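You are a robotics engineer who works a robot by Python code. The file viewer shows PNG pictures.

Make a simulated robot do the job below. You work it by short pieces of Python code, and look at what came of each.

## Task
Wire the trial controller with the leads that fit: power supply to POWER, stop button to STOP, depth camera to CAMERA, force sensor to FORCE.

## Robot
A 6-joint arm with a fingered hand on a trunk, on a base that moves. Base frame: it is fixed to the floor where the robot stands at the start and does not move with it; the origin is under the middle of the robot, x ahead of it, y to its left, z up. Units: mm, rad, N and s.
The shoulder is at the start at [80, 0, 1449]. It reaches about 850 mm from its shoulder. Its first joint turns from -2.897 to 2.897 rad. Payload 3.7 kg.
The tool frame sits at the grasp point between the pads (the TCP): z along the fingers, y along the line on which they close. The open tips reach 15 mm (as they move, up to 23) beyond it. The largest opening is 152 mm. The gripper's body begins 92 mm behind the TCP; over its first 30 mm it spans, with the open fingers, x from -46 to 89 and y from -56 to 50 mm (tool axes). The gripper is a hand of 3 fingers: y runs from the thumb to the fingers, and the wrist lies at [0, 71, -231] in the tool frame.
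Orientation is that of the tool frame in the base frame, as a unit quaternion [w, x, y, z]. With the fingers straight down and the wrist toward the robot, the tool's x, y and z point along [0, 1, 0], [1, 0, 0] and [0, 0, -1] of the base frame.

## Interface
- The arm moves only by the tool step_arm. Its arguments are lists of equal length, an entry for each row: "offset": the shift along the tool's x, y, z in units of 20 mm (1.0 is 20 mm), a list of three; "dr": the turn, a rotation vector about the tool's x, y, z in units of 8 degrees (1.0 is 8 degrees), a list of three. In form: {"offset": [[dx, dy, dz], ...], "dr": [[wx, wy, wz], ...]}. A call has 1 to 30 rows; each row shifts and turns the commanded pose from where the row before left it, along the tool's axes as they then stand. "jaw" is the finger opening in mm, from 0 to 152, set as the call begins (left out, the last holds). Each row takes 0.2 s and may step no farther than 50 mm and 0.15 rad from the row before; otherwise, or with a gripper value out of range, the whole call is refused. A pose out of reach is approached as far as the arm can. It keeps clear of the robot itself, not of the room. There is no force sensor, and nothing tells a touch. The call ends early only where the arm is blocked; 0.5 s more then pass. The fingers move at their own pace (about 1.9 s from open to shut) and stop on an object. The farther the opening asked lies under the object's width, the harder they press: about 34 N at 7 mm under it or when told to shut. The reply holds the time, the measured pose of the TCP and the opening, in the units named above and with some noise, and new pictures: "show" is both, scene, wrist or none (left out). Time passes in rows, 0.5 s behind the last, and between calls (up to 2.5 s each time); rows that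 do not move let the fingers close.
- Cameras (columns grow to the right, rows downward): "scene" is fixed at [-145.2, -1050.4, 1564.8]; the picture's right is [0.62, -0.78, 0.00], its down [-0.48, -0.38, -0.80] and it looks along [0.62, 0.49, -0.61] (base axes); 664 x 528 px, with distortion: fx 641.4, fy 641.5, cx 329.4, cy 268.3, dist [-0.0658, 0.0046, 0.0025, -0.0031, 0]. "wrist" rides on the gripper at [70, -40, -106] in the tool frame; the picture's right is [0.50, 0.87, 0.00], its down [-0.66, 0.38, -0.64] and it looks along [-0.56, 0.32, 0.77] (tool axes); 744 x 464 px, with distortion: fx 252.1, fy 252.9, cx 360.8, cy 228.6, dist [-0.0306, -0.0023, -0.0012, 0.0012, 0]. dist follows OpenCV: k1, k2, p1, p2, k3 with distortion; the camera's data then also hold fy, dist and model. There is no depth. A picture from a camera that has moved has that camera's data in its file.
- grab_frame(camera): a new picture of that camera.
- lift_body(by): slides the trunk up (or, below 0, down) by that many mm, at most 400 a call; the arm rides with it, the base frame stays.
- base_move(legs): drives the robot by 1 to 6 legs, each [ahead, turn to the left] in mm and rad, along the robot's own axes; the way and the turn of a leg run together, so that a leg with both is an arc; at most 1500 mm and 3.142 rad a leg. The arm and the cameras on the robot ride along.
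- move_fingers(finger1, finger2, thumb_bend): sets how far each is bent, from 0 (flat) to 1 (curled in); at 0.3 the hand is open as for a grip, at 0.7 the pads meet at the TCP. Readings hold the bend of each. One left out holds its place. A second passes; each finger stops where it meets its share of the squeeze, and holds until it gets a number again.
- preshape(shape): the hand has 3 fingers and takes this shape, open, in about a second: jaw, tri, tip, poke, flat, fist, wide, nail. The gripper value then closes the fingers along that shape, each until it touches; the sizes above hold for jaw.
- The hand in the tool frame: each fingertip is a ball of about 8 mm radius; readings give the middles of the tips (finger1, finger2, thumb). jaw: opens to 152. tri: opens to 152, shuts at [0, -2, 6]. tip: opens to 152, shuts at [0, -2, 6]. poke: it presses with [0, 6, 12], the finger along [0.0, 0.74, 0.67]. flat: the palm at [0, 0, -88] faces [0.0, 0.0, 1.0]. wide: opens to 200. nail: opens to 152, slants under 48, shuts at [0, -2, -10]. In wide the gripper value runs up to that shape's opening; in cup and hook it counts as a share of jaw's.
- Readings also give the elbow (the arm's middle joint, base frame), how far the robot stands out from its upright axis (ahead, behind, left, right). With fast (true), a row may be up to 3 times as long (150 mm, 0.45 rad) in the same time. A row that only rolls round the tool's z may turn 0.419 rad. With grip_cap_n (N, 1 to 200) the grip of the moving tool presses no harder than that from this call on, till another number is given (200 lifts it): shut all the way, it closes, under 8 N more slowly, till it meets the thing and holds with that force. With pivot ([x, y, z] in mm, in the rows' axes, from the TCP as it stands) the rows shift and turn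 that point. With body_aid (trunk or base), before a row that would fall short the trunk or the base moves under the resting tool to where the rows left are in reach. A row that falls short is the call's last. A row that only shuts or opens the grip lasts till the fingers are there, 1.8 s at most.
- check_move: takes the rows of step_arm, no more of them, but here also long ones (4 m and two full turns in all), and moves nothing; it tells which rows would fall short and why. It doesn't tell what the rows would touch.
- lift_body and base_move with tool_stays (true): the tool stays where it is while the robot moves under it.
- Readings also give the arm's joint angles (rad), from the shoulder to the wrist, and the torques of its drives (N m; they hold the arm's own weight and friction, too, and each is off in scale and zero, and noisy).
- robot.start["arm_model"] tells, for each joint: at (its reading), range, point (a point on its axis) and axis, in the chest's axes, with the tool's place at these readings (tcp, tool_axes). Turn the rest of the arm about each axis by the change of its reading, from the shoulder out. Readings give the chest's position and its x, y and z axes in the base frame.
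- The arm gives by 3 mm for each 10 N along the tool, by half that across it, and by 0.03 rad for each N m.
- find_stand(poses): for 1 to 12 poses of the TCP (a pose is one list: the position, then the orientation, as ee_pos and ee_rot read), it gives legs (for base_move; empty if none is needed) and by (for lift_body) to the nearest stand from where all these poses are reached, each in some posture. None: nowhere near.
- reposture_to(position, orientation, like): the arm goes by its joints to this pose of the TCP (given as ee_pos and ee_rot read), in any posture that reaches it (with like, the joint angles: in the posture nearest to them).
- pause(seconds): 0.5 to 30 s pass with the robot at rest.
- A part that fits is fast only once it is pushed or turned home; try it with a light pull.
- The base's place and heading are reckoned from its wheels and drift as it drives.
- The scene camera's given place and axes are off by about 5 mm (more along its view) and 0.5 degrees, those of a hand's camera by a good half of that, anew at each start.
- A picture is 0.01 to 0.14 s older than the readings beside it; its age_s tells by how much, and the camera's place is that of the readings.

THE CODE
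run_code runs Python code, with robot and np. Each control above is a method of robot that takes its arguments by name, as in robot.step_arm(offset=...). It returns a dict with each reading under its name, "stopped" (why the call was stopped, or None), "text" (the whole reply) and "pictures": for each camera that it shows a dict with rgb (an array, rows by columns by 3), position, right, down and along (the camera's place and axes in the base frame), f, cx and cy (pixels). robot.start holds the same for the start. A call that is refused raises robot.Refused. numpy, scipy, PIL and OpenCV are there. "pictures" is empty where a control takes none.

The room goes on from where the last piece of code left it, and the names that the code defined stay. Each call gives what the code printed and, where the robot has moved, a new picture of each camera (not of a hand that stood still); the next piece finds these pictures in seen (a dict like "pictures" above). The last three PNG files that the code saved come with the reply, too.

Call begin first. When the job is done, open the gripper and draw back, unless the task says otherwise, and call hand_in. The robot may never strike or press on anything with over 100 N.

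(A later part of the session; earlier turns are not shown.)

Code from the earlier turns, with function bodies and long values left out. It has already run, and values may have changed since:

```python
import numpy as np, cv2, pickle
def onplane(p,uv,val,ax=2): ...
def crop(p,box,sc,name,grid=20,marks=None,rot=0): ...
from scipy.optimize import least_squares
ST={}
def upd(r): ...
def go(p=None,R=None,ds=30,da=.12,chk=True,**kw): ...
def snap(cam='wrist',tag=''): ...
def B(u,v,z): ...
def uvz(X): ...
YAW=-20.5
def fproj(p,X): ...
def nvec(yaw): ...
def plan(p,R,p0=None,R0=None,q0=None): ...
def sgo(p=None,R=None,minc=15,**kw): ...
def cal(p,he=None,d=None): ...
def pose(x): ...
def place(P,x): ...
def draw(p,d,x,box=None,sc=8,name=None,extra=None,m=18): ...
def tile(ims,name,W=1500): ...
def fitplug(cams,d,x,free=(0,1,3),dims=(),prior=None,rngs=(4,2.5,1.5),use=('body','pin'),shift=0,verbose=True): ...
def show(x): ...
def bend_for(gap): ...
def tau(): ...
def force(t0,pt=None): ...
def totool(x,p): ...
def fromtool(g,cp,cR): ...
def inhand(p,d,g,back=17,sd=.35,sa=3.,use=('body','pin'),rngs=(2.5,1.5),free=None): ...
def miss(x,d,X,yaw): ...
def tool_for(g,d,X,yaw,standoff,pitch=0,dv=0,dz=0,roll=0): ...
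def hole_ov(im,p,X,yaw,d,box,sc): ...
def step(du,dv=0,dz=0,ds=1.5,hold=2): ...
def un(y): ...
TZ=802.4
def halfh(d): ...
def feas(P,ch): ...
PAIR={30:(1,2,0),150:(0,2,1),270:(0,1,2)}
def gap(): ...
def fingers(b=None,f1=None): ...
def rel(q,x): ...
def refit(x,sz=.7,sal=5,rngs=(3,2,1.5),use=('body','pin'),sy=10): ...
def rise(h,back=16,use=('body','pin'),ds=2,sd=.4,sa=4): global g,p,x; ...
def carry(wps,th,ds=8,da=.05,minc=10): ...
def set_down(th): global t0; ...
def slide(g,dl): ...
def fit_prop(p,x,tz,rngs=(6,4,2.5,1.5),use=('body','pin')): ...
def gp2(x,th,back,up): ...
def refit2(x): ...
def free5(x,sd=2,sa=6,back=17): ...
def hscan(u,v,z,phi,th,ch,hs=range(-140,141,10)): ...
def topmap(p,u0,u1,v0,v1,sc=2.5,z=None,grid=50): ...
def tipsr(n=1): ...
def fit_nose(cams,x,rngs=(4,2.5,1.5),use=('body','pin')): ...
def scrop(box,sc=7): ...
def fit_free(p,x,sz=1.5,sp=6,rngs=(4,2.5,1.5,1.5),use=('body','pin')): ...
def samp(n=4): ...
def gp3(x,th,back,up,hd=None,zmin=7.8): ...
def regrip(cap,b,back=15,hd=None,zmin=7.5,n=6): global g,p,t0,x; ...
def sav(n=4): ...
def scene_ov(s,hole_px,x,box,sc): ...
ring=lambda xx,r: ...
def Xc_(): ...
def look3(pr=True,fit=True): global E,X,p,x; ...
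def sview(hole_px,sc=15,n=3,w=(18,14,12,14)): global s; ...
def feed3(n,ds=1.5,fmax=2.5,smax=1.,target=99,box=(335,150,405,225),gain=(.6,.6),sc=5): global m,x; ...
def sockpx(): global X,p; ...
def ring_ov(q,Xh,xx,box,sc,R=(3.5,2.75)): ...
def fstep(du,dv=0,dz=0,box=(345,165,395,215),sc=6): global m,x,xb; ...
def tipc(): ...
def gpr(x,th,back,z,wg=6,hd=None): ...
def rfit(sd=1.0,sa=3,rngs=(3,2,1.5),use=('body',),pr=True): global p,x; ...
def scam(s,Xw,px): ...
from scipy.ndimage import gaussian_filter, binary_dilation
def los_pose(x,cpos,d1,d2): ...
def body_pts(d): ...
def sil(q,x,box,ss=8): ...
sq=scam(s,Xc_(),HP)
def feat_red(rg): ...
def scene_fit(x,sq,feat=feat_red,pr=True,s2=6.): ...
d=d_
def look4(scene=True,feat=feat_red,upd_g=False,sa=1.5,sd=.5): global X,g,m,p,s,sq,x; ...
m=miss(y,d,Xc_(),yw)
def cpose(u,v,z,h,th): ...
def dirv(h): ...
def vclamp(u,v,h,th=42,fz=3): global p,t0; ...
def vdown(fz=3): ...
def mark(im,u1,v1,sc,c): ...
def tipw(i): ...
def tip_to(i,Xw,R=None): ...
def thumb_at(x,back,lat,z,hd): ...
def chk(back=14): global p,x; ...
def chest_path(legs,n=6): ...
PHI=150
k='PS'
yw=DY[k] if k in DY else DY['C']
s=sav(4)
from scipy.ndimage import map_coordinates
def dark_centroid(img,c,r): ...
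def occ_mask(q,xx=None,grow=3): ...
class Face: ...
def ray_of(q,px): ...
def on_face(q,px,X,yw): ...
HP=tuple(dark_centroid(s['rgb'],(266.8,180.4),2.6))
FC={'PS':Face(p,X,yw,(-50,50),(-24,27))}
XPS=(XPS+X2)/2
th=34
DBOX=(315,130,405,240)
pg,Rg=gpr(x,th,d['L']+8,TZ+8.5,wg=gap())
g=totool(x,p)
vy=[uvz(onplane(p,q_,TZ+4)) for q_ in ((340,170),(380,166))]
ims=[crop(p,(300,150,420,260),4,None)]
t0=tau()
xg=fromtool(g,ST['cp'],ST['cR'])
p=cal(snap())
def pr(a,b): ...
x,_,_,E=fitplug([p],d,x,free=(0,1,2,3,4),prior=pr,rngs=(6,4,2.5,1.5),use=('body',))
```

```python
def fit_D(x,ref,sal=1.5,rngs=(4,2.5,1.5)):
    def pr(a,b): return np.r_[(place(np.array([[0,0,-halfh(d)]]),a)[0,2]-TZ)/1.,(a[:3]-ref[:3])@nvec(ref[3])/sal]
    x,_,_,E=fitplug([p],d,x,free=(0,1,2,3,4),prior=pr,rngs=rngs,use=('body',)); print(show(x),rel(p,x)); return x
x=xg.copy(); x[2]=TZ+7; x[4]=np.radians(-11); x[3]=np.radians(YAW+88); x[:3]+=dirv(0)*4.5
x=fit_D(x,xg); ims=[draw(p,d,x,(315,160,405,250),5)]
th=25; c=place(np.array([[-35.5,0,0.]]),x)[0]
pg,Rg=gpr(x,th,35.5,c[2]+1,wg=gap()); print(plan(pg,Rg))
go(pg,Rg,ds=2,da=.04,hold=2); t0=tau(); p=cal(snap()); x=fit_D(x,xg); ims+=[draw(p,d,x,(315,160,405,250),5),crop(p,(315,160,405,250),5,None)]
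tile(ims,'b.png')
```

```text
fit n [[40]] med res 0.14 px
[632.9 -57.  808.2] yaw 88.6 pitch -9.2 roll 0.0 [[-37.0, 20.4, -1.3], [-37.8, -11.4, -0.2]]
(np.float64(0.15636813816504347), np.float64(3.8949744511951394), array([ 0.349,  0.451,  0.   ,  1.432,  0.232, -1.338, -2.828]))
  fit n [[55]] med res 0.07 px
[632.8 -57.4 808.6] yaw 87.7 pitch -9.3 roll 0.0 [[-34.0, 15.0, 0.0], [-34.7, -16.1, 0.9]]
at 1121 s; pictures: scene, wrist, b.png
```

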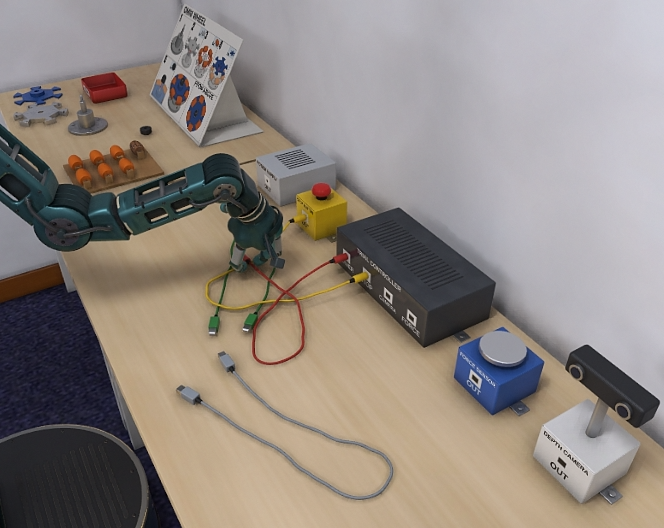

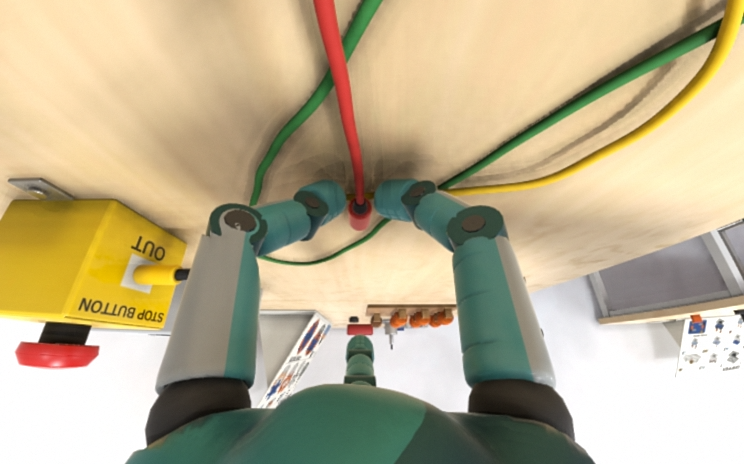

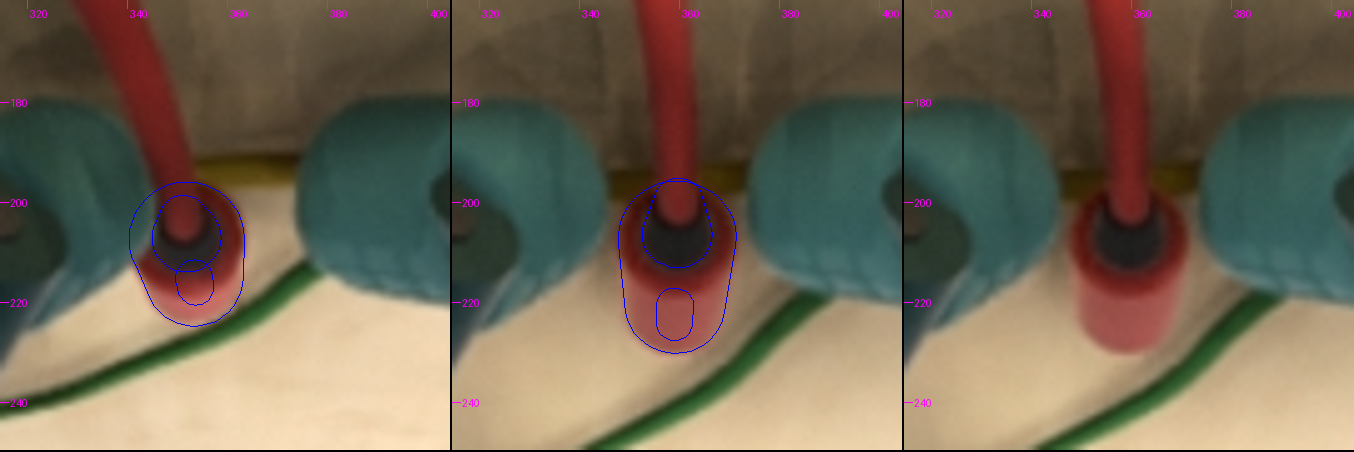

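```python
DBOX=(315,160,405,250)
go(ST['cp']+[0,0,-1.5]-nvec(x[3])*1.5,ds=1.5,hold=1); fingers(bend_for(8)); go(ST['cp']+[0,0,-1.2],ds=1,hold=2,grip_cap_n=12); print(force(t0),gap())
p=cal(snap()); x=fit_D(x,x.copy(),sal=.8); ims=[draw(p,d,x,DBOX,5)]
fingers(.74); samp(2); p=cal(snap()); x=fit_D(x,x.copy(),sal=.8); ims.append(draw(p,d,x,DBOX,5)); g=totool(x,p)
go(ST['cp']+[0,0,8],ds=2,hold=2); p=cal(snap()); x,E=inhand(p,d,g,back=35,sd=.5,sa=3,use=('body',),rngs=(3,1.5)); print(show(x),rel(p,x),tipsr(),gap()); ims.append(draw(p,d,x,DBOX,5))
tile(ims,'b.png')
```

```text
[-0.2  0.1  0.5] 8.4
  fit n [[36]] med res 0.05 px
[633.5 -57.3 808.6] yaw 87.5 pitch -6.9 roll 0.0 [[-34.5, 12.1, -0.0], [-34.5, -12.3, 0.0]]
1124.8 [(13.3, -0.2, 5.6), (7.9, 0.2, 5.9)] 2.4
1125.3 [(13.3, -0.2, 5.6), (7.9, 0.2, 5.9)] 2.4
  fit n [[14]] med res 0.29 px
[627.7 -56.9 811.8] yaw 105.8 pitch 11.9 roll 0.0 [[-30.3, 16.3, 8.1], [-33.0, -1.8, 9.5]]
[626.2 -56.9 817.3] yaw 107.9 pitch 7.9 roll 0.0 [[-30.3, 15.9, 8.4], [-33.7, -2.0, 9.8]] ([(13.3, -0.2, 5.6), (116.1, -0.5, -12.9), (7.9, 0.2, 5.9)], [0.68, 0.0, 0.7]) 2.4
at 1127 s; pictures: scene, wrist, b.png
```

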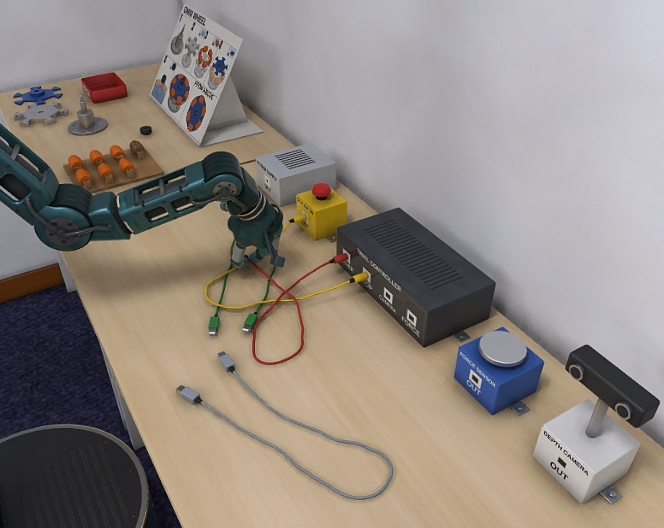

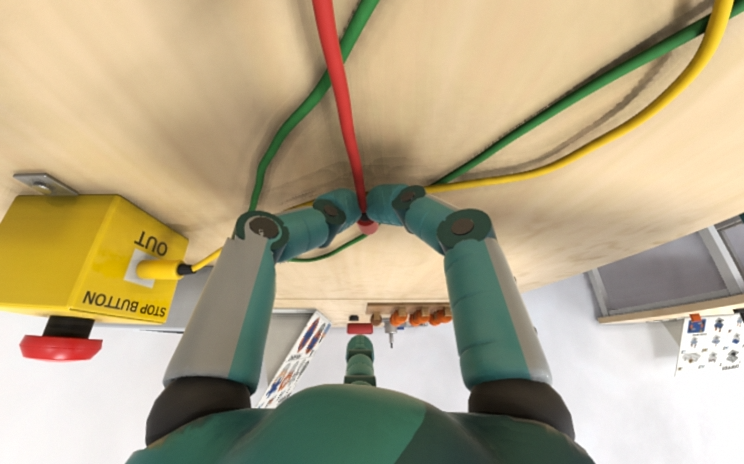

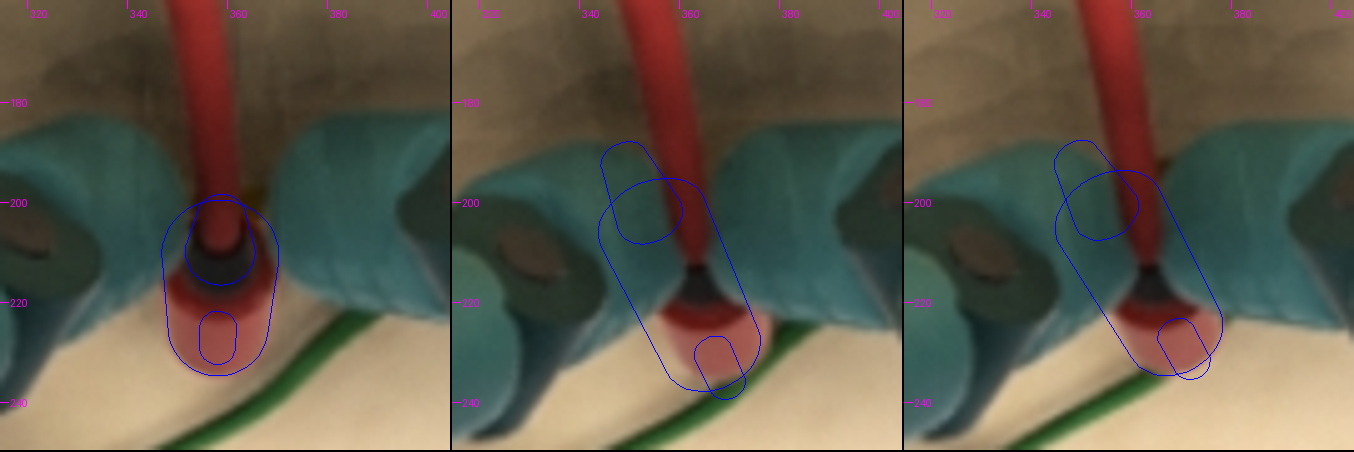

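```python
def fit_arcs(q,x0,back=33.3,pr=True,rngs=(4,2.5,1.5),sax=.5):
    rg=q['rgb'].astype(float); I=rg.sum(2)/3+25; red=(rg[...,0]-rg[...,1])/I; teal=binary_dilation(red<-.08,iterations=2)
    Fs=[-red,np.log(rg.sum(2)+30),np.log(rg[...,0]+10)]; arcs=[(0,d['W']/2,80),(-d['L'],d['W']/2,50),(-d['L'],3.9,50)]; x=x0.copy()
    T=(q['cp']+q['tips'][list(PAIR[PHI][:2])]@q['cR'].T).mean(0)
    for rng in rngs:
        obs=[]
        for F_,(xx,r_,am) in zip(Fs,arcs):
            for a in np.radians(np.arange(-am,am+1,8)):
                P=np.array([[xx,r_*np.sin(a),r_*np.cos(a)],[xx,0,0]]); uv=fproj(q,place(P,x)); n=uv[0]-uv[1]; n/=np.linalg.norm(n); ts=np.arange(-rng-1,rng+1.01,.25); S=uv[0]+ts[:,None]*n
                if teal[int(round(uv[0,1])),int(round(uv[0,0]))]: continue
                pf=map_coordinates(F_,[S[:,1],S[:,0]],order=3 if False else 1); gr=gaussian_filter(np.gradient(pf),2); i=4+np.argmax(gr[4:-4]); w=np.clip(gr[max(i-5,0):i+6]-gr[i]*.5,0,None)
                if gr[i]<=.01: continue
                obs.append((P[0],uv[0]+n*(w@ts[max(i-5,0):i+6]/w.sum()),n,xx))
        PP_=np.array([o[0] for o in obs]); UV=np.array([o[1] for o in obs]); N=np.array([o[2] for o in obs])
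        def res(a):
            y=np.r_[a[:3],a[3:]/30,0]; t,R=pose(y); return np.r_[((fproj(q,place(PP_,y))-UV)*N).sum(1)/.3,((t-T)@R[:,0]-back)/sax]
        o=least_squares(res,np.r_[x[:3],x[3:5]*30],loss='soft_l1',x_scale=1); x=np.r_[o.x[:3],o.x[3:]/30,0]
    if pr: print(show(x),'n',sum(o_[3]==0 for o_ in obs),len(obs),'rms %.2f'%(np.std(o.fun)*.3),rel(q,x))
    return x
T=tipc(); v1=ray_of(p,(363.7,213.3)); A=p['position']+v1*(np.linalg.norm(T-p['position'])+5.7); v0=ray_of(p,(367.5,223.7))
tt=least_squares(lambda t:np.linalg.norm(p['position']+v0*t-A)-d['L'],[175.]).x[0]; A0=p['position']+v0*tt; a=A0-A
x=np.r_[A0,np.arctan2(a[1],a[0]),np.arcsin(a[2]/d['L']),0]; print(show(x),rel(p,x))
x=fit_arcs(p,x); g=totool(x,p)
draw(p,d,x,(340,190,390,245),12).save('b.png')
```

```text
[627.1 -57.6 815.6] yaw 94.9 pitch -13.4 roll 0.0 [[-33.6, 9.4, -2.0], [-33.3, -8.9, -1.0]]
[626.7 -57.6 815.8] yaw 94.4 pitch -13.5 roll 0.0 n 18 37 rms 0.31 [[-33.6, 8.7, -2.3], [-33.2, -9.7, -1.3]]
at 1127 s; pictures: b.png
```

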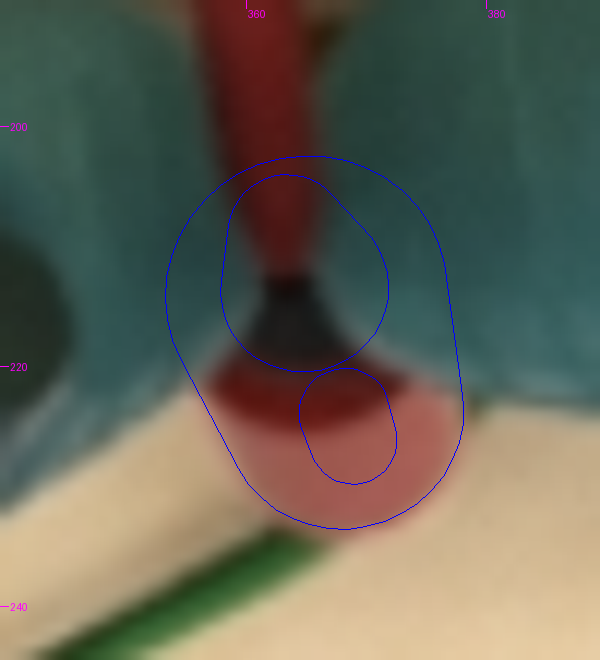

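```python
def carryD(u,v,z,h,pitch=0,ds=5,da=.05):
    Xt=B(u,v,z); yw_=np.radians(YAW+h); pt,Rt=tool_for(g,d,Xt,yw_,-d['l'],pitch=pitch); sgo(pt,Rt,ds=ds,da=da,minc=3,hold=2)
def chkD():
    global p,x
    p=cal(snap()); 
    try: x=fit_arcs(p,fromtool(g,p['cp'],p['cR']))
    except Exception as e: print('fit fail',e)
    print('gap',gap()); return draw(p,d,x,(340,190,390,245),5)
go(hold=1,grip_cap_n=24); ims=[]; sims=[]
for wp in [(630,-20,TZ+24,90),(645,30,TZ+28,80),(665,75,TZ+30,70)]:
    carryD(*wp); ims.append(chkD()); sims.append(scrop((190,180,370,380),2.7))
    if gap()<.8: break
tile(sims+ims,'b.png')
```

```text
[629.9 -19.8 824.5] yaw 91.2 pitch -0.2 roll 0.0 n 21 38 rms 0.44 [[-33.7, 9.2, -2.0], [-33.6, -9.1, -1.0]]
gap 2.4
[644.8  30.1 828.5] yaw 80.9 pitch 0.0 roll 0.0 n 21 39 rms 0.36 [[-33.6, 9.0, -1.9], [-33.4, -9.4, -0.9]]
gap 2.4
[664.7  75.2 830.4] yaw 70.6 pitch -0.7 roll 0.0 n 21 39 rms 0.29 [[-33.6, 8.7, -2.1], [-33.4, -9.7, -1.1]]
gap 2.4
at 1136 s; pictures: scene, wrist, b.png
```

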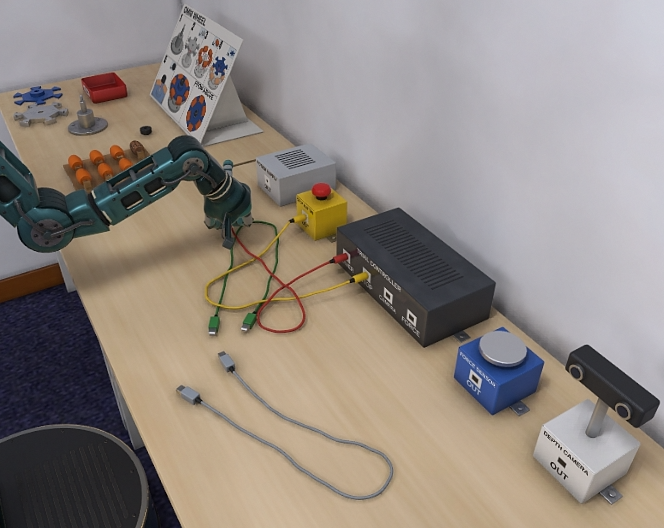

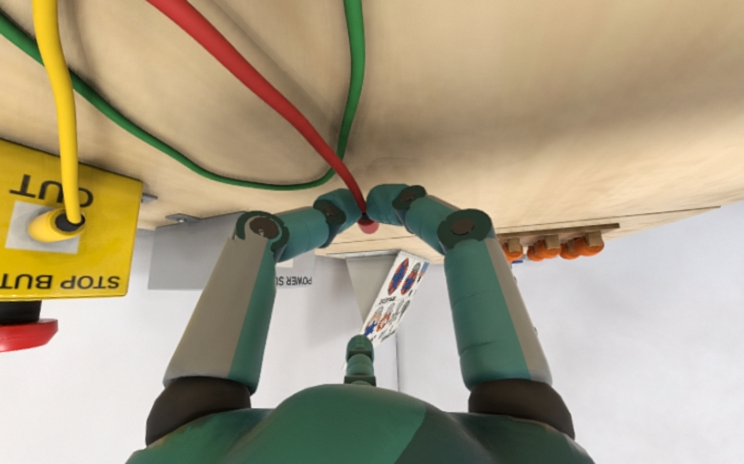

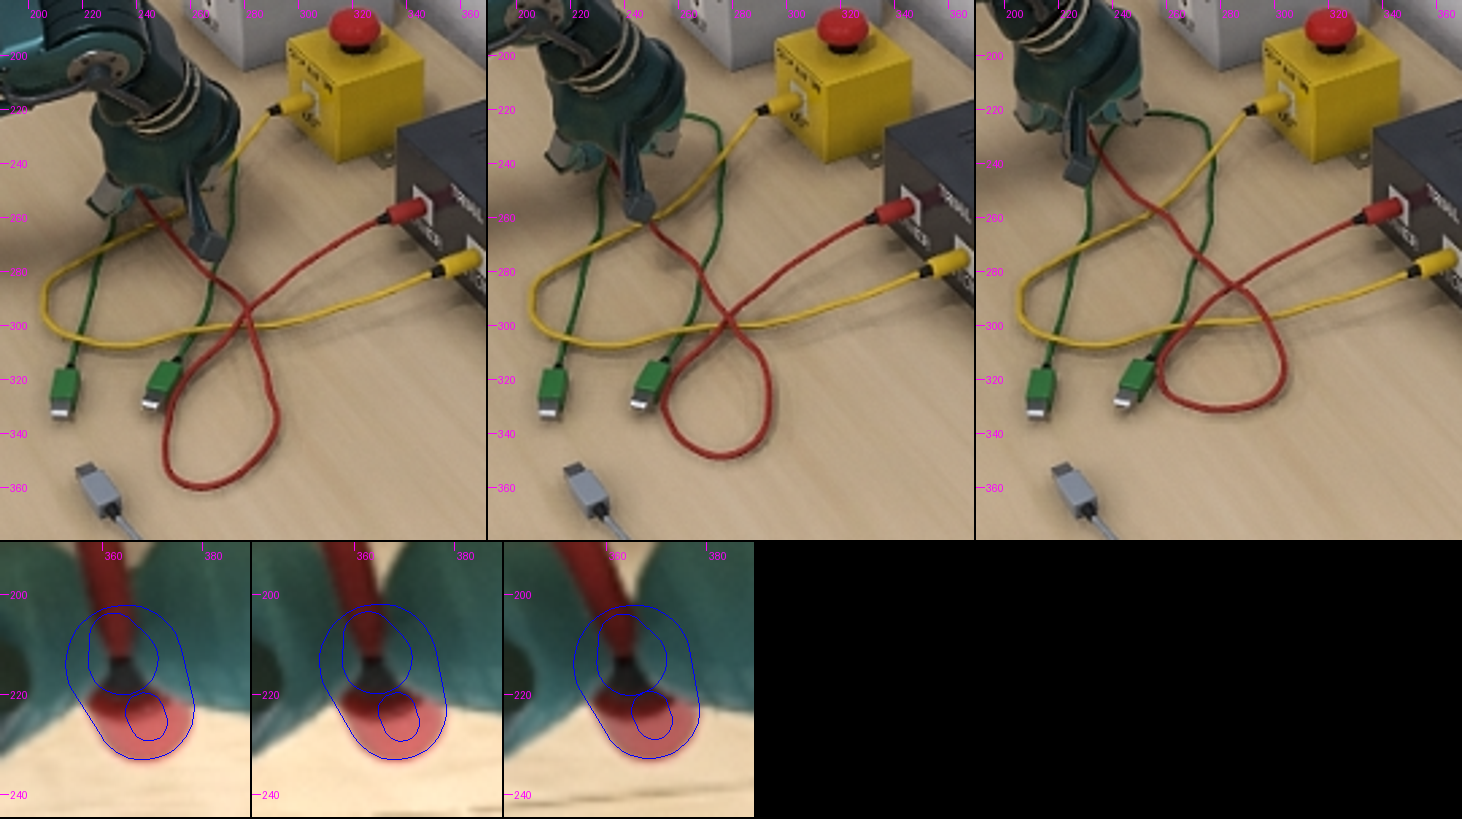

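```python
P=[tool_for(g,d,B(u,v,z),np.radians(YAW+h),-d['l']) for u,v,z,h in [(690,115,TZ+32,55),(715,138,TZ+35,30),(735,141,TZ+39,10),(750,141,TZ+41,-1.2),(802,141,TZ+46,-1.2)]]
for zs in (1293,1310,1325,1340):
    r=feas([(ST['cp'],ST['cR'])]+P,(np.r_[ST['ch'][0][:2],zs],ST['ch'][1])); print(zs,r and (r[0],r[2].round(2)))
ims=[]; sims=[]
for wp in [(690,115,TZ+32,55),(715,138,TZ+35,30)]:
    carryD(*wp,ds=4); ims.append(chkD()); sims.append(scrop((190,160,370,360),2.7))
    if gap()<.8: break
tile(sims+ims,'b.png')
```

```text
1293 (np.float64(0.19), array([-0.41,  0.82,  0.  ,  0.76, -0.62, -1.64, -0.37]))
1310 (np.float64(0.24), array([-0.41,  0.84,  0.  ,  0.67, -0.62, -1.58, -0.32]))
1325 (np.float64(0.29), array([-0.41,  0.87,  0.  ,  0.55, -0.62, -1.5 , -0.27]))
1340 (np.float64(0.27), array([-0.41,  0.95,  0.  ,  0.3 , -0.63, -1.37, -0.17]))
[689.6 115.4 832.2] yaw 55.9 pitch -0.9 roll 0.0 n 21 39 rms 0.32 [[-33.6, 8.7, -2.1], [-33.4, -9.7, -1.1]]
gap 2.4
[714.7 138.6 835.2] yaw 30.7 pitch -0.7 roll 0.0 n 21 39 rms 0.27 [[-33.5, 8.3, -2.0], [-33.3, -10.0, -1.0]]
gap 2.4
at 1142 s; pictures: scene, wrist, b.png
```

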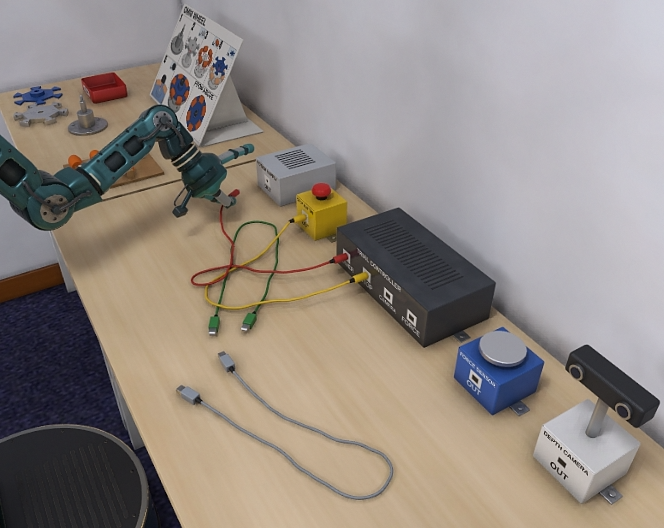

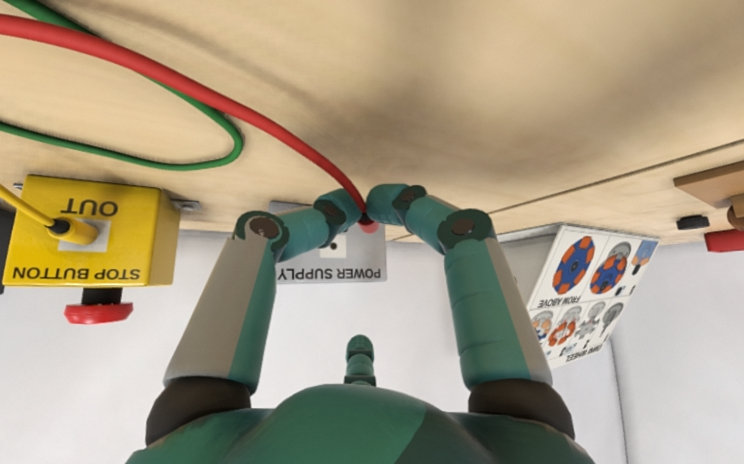

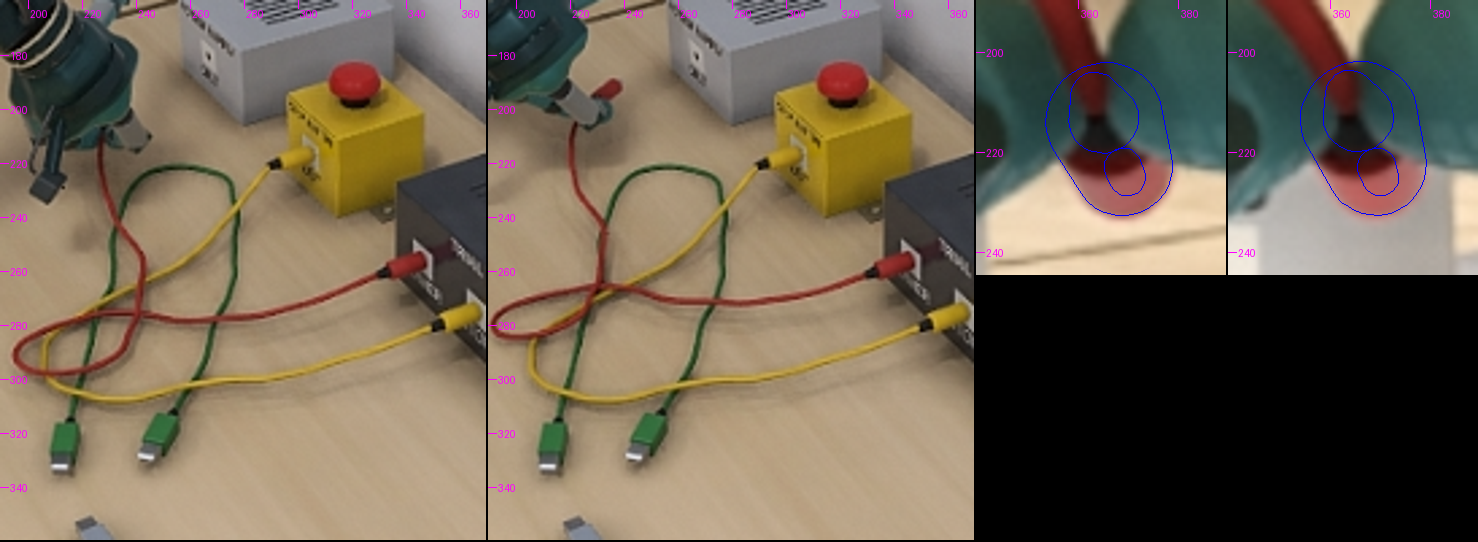

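```python
carryD(738,141,TZ+39,10,ds=4); chkD(); g=totool(x,p)
X=XPS.copy(); DL=0; BK=33.3
pt,Rt=tool_for(g,d,X,yw,22); sgo(pt,Rt,ds=4,da=.04,minc=3,hold=2); t0=tau()
def lookD(scene=True,upd_g=True):
    global p,x,X,m,s,sq,g,xw,BK
    p=cal(snap()); xg=fromtool(g,p['cp'],p['cR']); xw=x=fit_arcs(p,xg,back=BK,pr=False,rngs=(3,2,1.5))
    X,cc=FC[k].fit(p,X,x,sigs=(3,1)); F=force(t0)
    print('wrist',miss(x,d,X,yw).round(2),'yaw %.1f pitch %.1f'%(np.degrees(x[3]-yw),np.degrees(x[4])),'F',F,'gap',gap(),'sock',uvz(X),cc,rel(p,x))
    if scene:
        s=sav(3); sq=scam(s,X,HP); y,a=scene_fit(x,sq,s2=.3); x=y
    m=miss(x,d,X,yw)
    if upd_g: g=totool(xw,p)
    return F
F=lookD()
def picD(sc=5): 
    bx=(335,195,400,255); return hole_ov(draw(p,d,x,bx,sc),p,X,yw,d,bx,sc)
SB_=(236,168,280,202)
tile([picD(8),draw(sq,d,x,SB_,14)],'b.png')
```

```text
[737.8 141.7 838.9] yaw 10.8 pitch -1.5 roll 0.0 n 21 40 rms 0.17 [[-33.4, 8.4, -2.1], [-33.3, -9.9, -1.1]]
gap 2.4
wrist [-20.69   1.77  -0.58] yaw -0.4 pitch 0.5 F [0. 0. 0.] gap 2.4 sock [788.3 138.8 842.6] 0.966 [[-33.7, 8.1, -1.9], [-33.4, -10.2, -0.9]]
scene fit [-3.27 -2.93  0.87  0.12  0.64] rms 0.72 166 miss [-23.89   2.     0.05] yaw -0.4 pitch 0.4
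at 1147 s; pictures: scene, wrist, b.png
```

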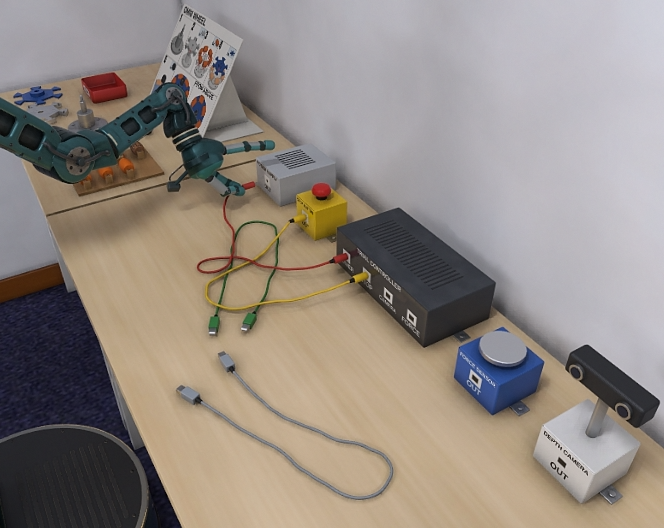

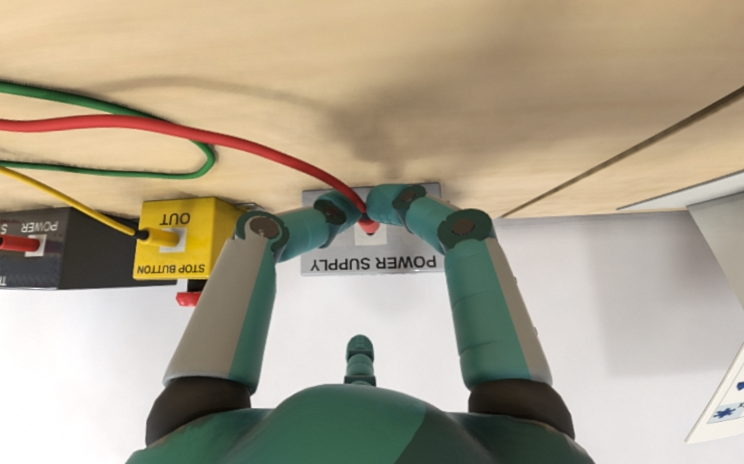

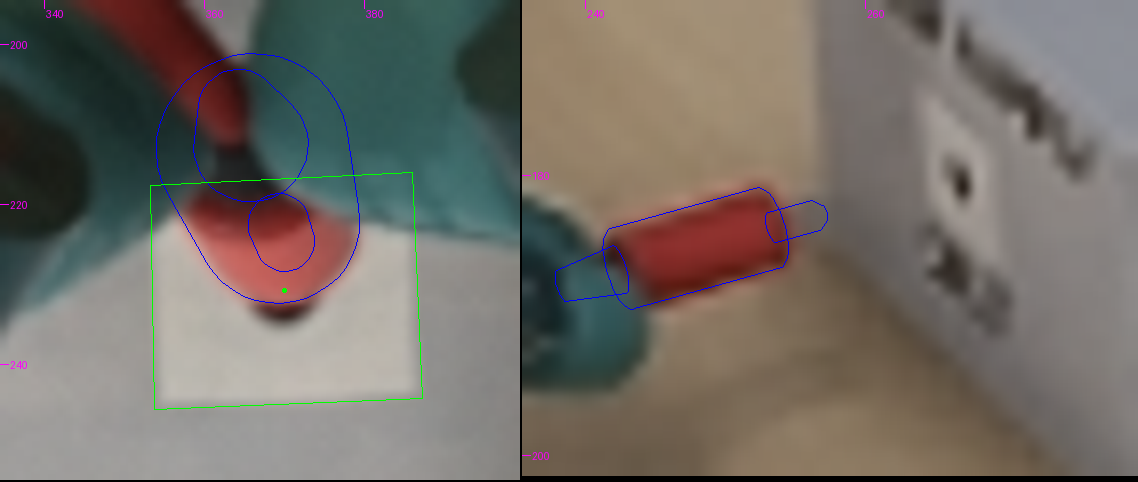

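```python
step(-m[0]-8,-m[1],-m[2],ds=3); F=lookD(); ims=[picD(6)]
step(-m[0]-2,-.8*m[1],-.8*m[2],ds=2); F=lookD(); ims+=[picD(6),draw(sq,d,x,SB_,12)]
tile(ims,'b.png')
```

```text
wrist [-4.92 -1.34 -0.54] yaw -0.2 pitch 0.2 F [ 0.7 -0.3 -1.1] gap 2.4 sock [788.4 140.  842.4] 0.971 [[-33.6, 8.2, -2.0], [-33.3, -10.2, -1.0]]
scene fit [-2.55 -2.47  0.87  0.08  0.85] rms 0.67 161 miss [-7.41 -1.17 -0.06] yaw -0.3 pitch 0.0
wrist [ 0.19 -0.84 -0.9 ] yaw -0.5 pitch 0.2 F [ 0.9 -0.4 -1.4] gap 2.4 sock [788.7 140.3 842.8] 0.964 [[-33.7, 8.1, -2.0], [-33.3, -10.2, -1.0]]
scene fit [-2.77 -2.76  0.87  0.07  0.86] rms 0.59 162 miss [-2.52 -0.65 -0.39] yaw -0.6 pitch -0.0
at 1150 s; pictures: scene, wrist, b.png
```

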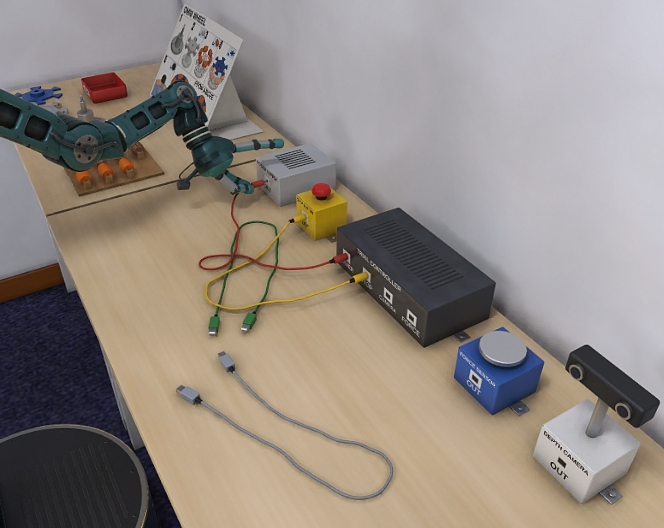

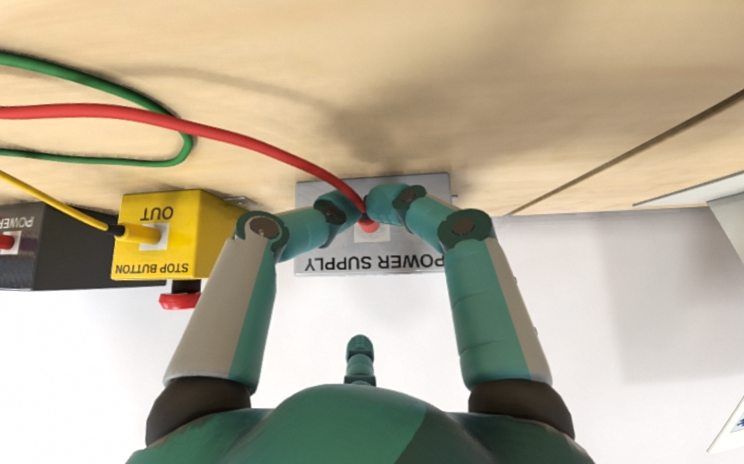

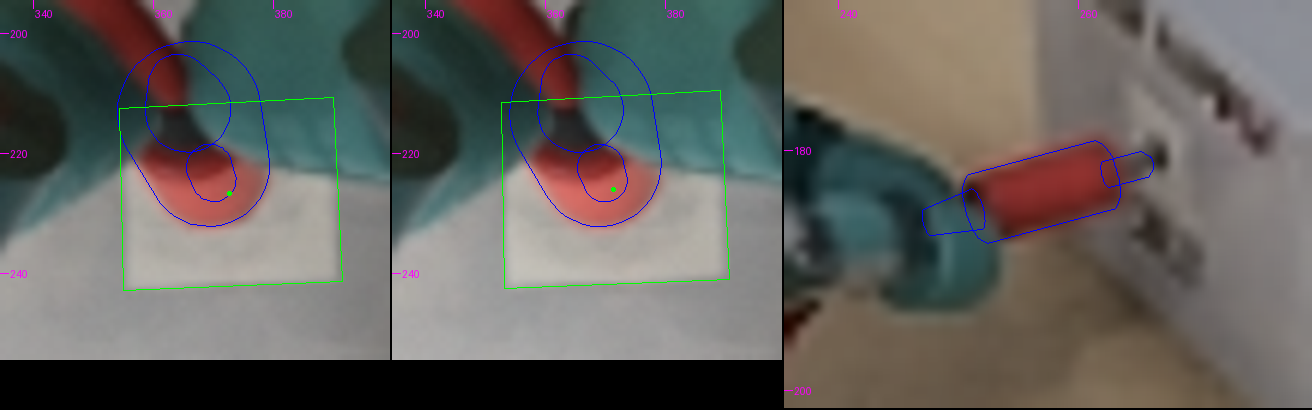

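```python
ims=[]
step(1.4,-.7*m[1],-.7*m[2]); F=lookD(); t0=tau()
for i in range(4):
    step(1.2,-.6*m[1] if m[0]<.3 else 0,-.6*m[2] if m[0]<.3 else 0); F=lookD(); ims.append(picD(5))
    if F[0]<-2.2 or m[0]>1.5: break
tile(ims+[draw(sq,d,x,SB_,12),crop(s,SB_,12,None)],'b.png')
```

```text
wrist [ 1.71 -0.39 -0.89] yaw -0.5 pitch 0.3 F [ 0.7 -0.3 -1.4] gap 2.4 sock [788.5 140.4 843.1] 0.967 [[-33.6, 8.1, -2.0], [-33.2, -10.2, -1.0]]
scene fit [-2.62 -2.63  0.87  0.07  0.84] rms 0.65 160 miss [-0.85 -0.22 -0.4 ] yaw -0.5 pitch 0.0
wrist [ 1.82 -0.43 -0.06] yaw -0.7 pitch 0.2 F [-0.1  0.1  0.2] gap 2.4 sock [789.7 140.4 842.5] 0.97 [[-33.7, 8.0, -2.0], [-33.3, -10.4, -1.0]]
scene fit [-2.77 -2.77  0.87  0.07  0.86] rms 0.56 164 miss [-0.89 -0.25  0.45] yaw -0.8 pitch 0.0
wrist [ 3.12 -0.64 -0.59] yaw -1.0 pitch 0.2 F [-2.4  0.1  1. ] gap 2.4 sock [789.6 140.7 842.6] 0.969 [[-33.7, 7.8, -1.8], [-33.2, -10.5, -0.8]]
scene fit [-2.77 -2.79  0.87  0.07  0.83] rms 0.67 160 miss [ 0.41 -0.45 -0.08] yaw -1.1 pitch 0.0
at 1152 s; pictures: scene, wrist, b.png
```

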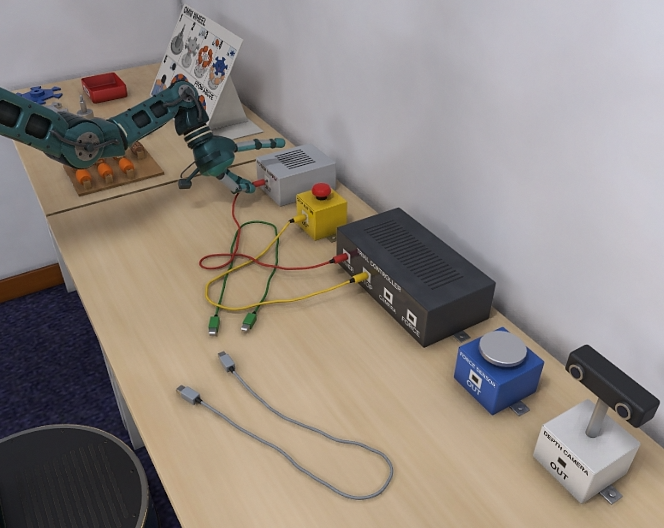

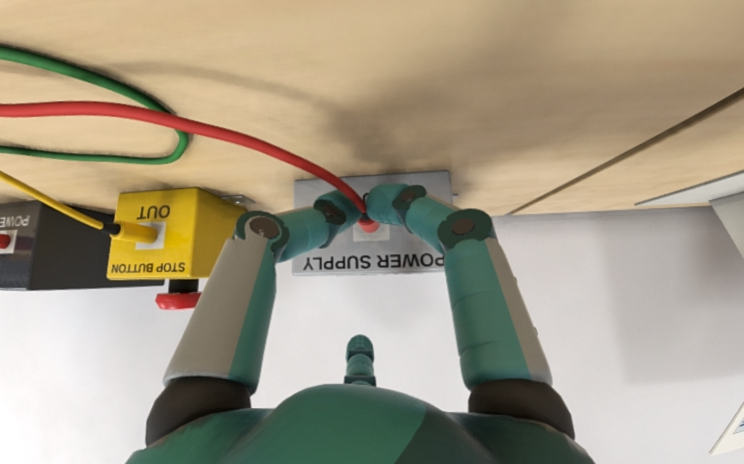

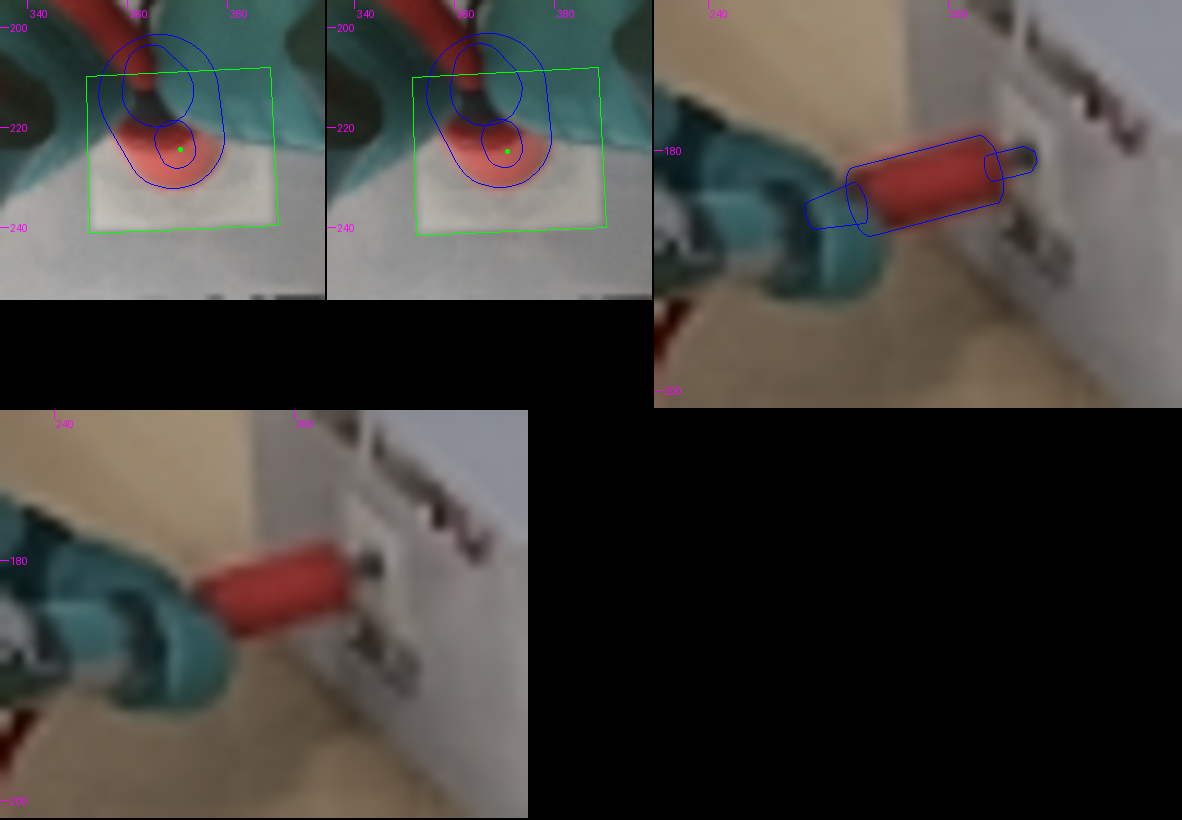

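```python
def pushD(n,fmax=18,du=1.7,dz0=.5,dv0=0,stop=8.3):
    ims=[]
    for i in range(n):
        step(du,np.clip(dv0+np.degrees(x[3]-yw)*.25,-.7,.7),np.clip(dz0+np.degrees(x[4])*.2,-.6,1.),ds=1); F=lookD(); ims.append(picD(4))
        if F[0]<-fmax or gap()<.3 or m[0]>stop or (F[0]<-6 and m[0]<1.2): break
    return ims
ims=pushD(3)
tile(ims+[draw(sq,d,x,SB_,12)],'b.png')
```

```text
wrist [ 4.31 -0.57 -0.55] yaw -1.3 pitch -0.5 F [-2.5  0.3 -0.3] gap 2.4 sock [790.  140.  842.4] 0.973 [[-33.7, 8.0, -1.8], [-33.1, -10.4, -0.8]]
scene fit [-3.06 -3.04  0.88  0.06  0.9 ] rms 0.60 160 miss [ 1.32 -0.36  0.03] yaw -1.3 pitch -0.7
wrist [ 5.16 -0.64 -0.6 ] yaw -0.6 pitch -0.4 F [-4.2 -0.1  0. ] gap 2.4 sock [790.8 140.3 842.9] 0.971 [[-33.5, 7.9, -1.8], [-33.2, -10.4, -0.8]]
scene fit [-3.03 -3.06  0.87  0.06  0.83] rms 0.59 158 miss [ 2.2  -0.44 -0.03] yaw -0.7 pitch -0.7
wrist [ 5.9  -0.7  -0.59] yaw -0.0 pitch 0.1 F [-5.1  0.1  0.4] gap 2.4 sock [791.8 140.8 843.7] 0.968 [[-33.4, 7.8, -1.8], [-33.2, -10.6, -0.8]]
scene fit [-3.18 -3.16  0.88  0.06  0.85] rms 0.62 156 miss [ 2.79 -0.5   0.01] yaw -0.1 pitch -0.2
at 1155 s; pictures: scene, wrist, b.png
```

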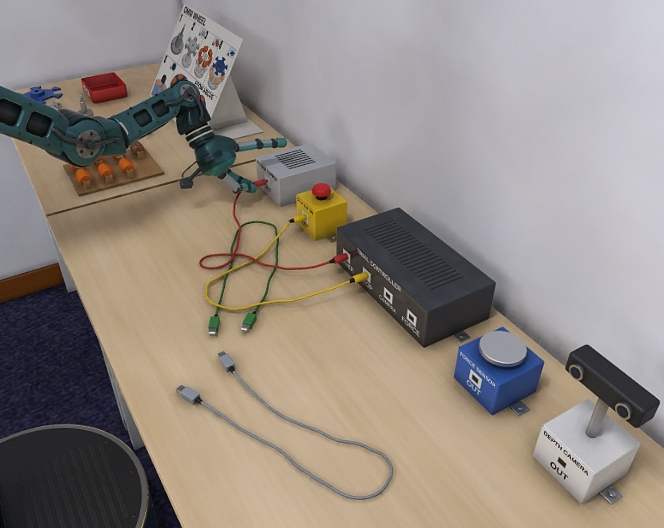

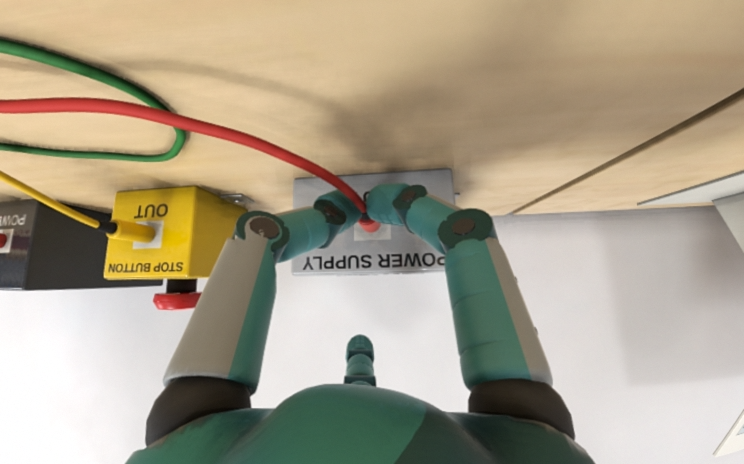

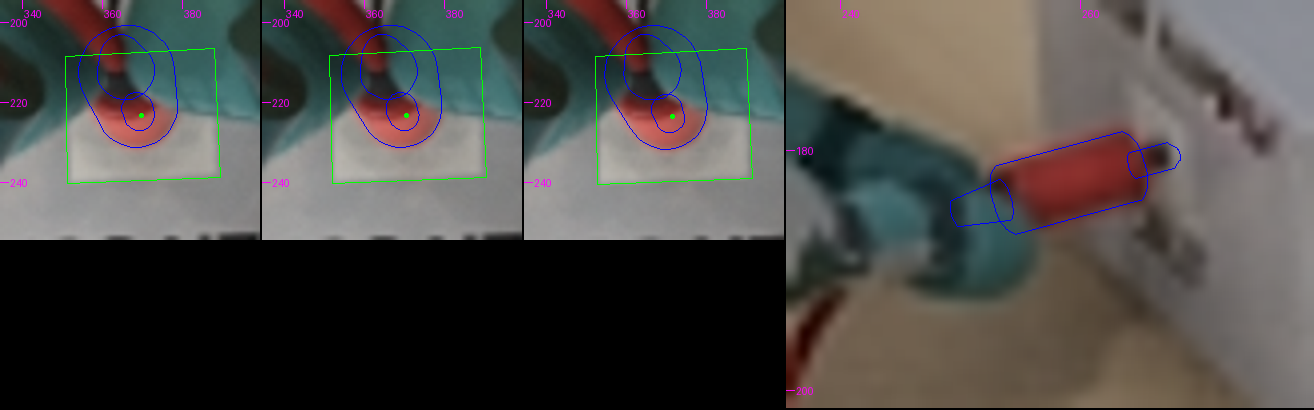

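```python
ims=pushD(10,fmax=20,dv0=.15)
tile(ims[-4:]+[draw(sq,d,x,SB_,12),crop(s,SB_,12,None)],'b.png')
```

```text
wrist [ 7.57 -0.72 -0.7 ] yaw -0.4 pitch -1.1 F [-6.6  0.3 -0.3] gap 1.4 sock [792.6 140.3 843.2] 0.972 [[-32.7, 7.0, -0.8], [-34.0, -10.3, -0.7]]
scene fit [-4.32 -4.33  0.89  0.05  0.85] rms 0.56 158 miss [ 3.35 -0.43  0.12] yaw -0.5 pitch -1.4
wrist [ 8.78 -0.62 -0.79] yaw -0.1 pitch -1.3 F [-9.   0.5  0.1] gap 1.4 sock [793.1 140.2 843.4] 0.972 [[-32.7, 7.3, -0.8], [-34.0, -10.0, -0.7]]
scene fit [-4.58 -4.63  0.88  0.05  0.84] rms 0.65 164 miss [ 4.3  -0.32  0.09] yaw -0.2 pitch -1.6
wrist [ 9.55 -0.82 -0.78] yaw -0.8 pitch -1.7 F [-10.5   0.4  -0.3] gap 1.4 sock [794.  140.3 843.1] 0.971 [[-32.8, 7.0, -0.7], [-33.9, -10.4, -0.5]]
scene fit [-4.88 -4.91  0.89  0.06  0.81] rms 0.55 158 miss [ 4.78 -0.49  0.17] yaw -0.9 pitch -2.0
wrist [10.43 -0.75 -0.86] yaw -1.4 pitch -1.1 F [-11.7   0.7   0.1] gap 1.4 sock [794.9 139.5 843.6] 0.973 [[-32.9, 7.1, -0.5], [-33.9, -10.2, -0.4]]
scene fit [-5.53 -5.66  0.86  0.06  0.81] rms 0.57 159 miss [ 5.02 -0.36  0.19] yaw -1.5 pitch -1.5
wrist [13.54 -0.81 -0.93] yaw -0.9 pitch -1.8 F [-8.8 -0.  -0.4] gap 1.4 sock [793.4 140.3 843.3] 0.972 [[-32.8, 6.6, -0.5], [-33.9, -10.7, -0.4]]
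scene fit [-5.39 -5.43  0.86  0.06  0.76] rms 0.55 157 miss [ 8.28 -0.46  0.12] yaw -1.0 pitch -2.2
wrist [14.09 -0.82 -0.94] yaw -1.0 pitch -1.6 F [-11.8   1.2   0.8] gap 1.4 sock [794.6 139.9 843.4] 0.971 [[-32.8, 6.7, -0.4], [-33.9, -10.6, -0.3]]
scene fit [-5.52 -5.49  0.85  0.06  0.76] rms 0.58 163 miss [ 8.7  -0.45  0.14] yaw -1.1 pitch -2.0
at 1161 s; pictures: scene, wrist, b.png
```

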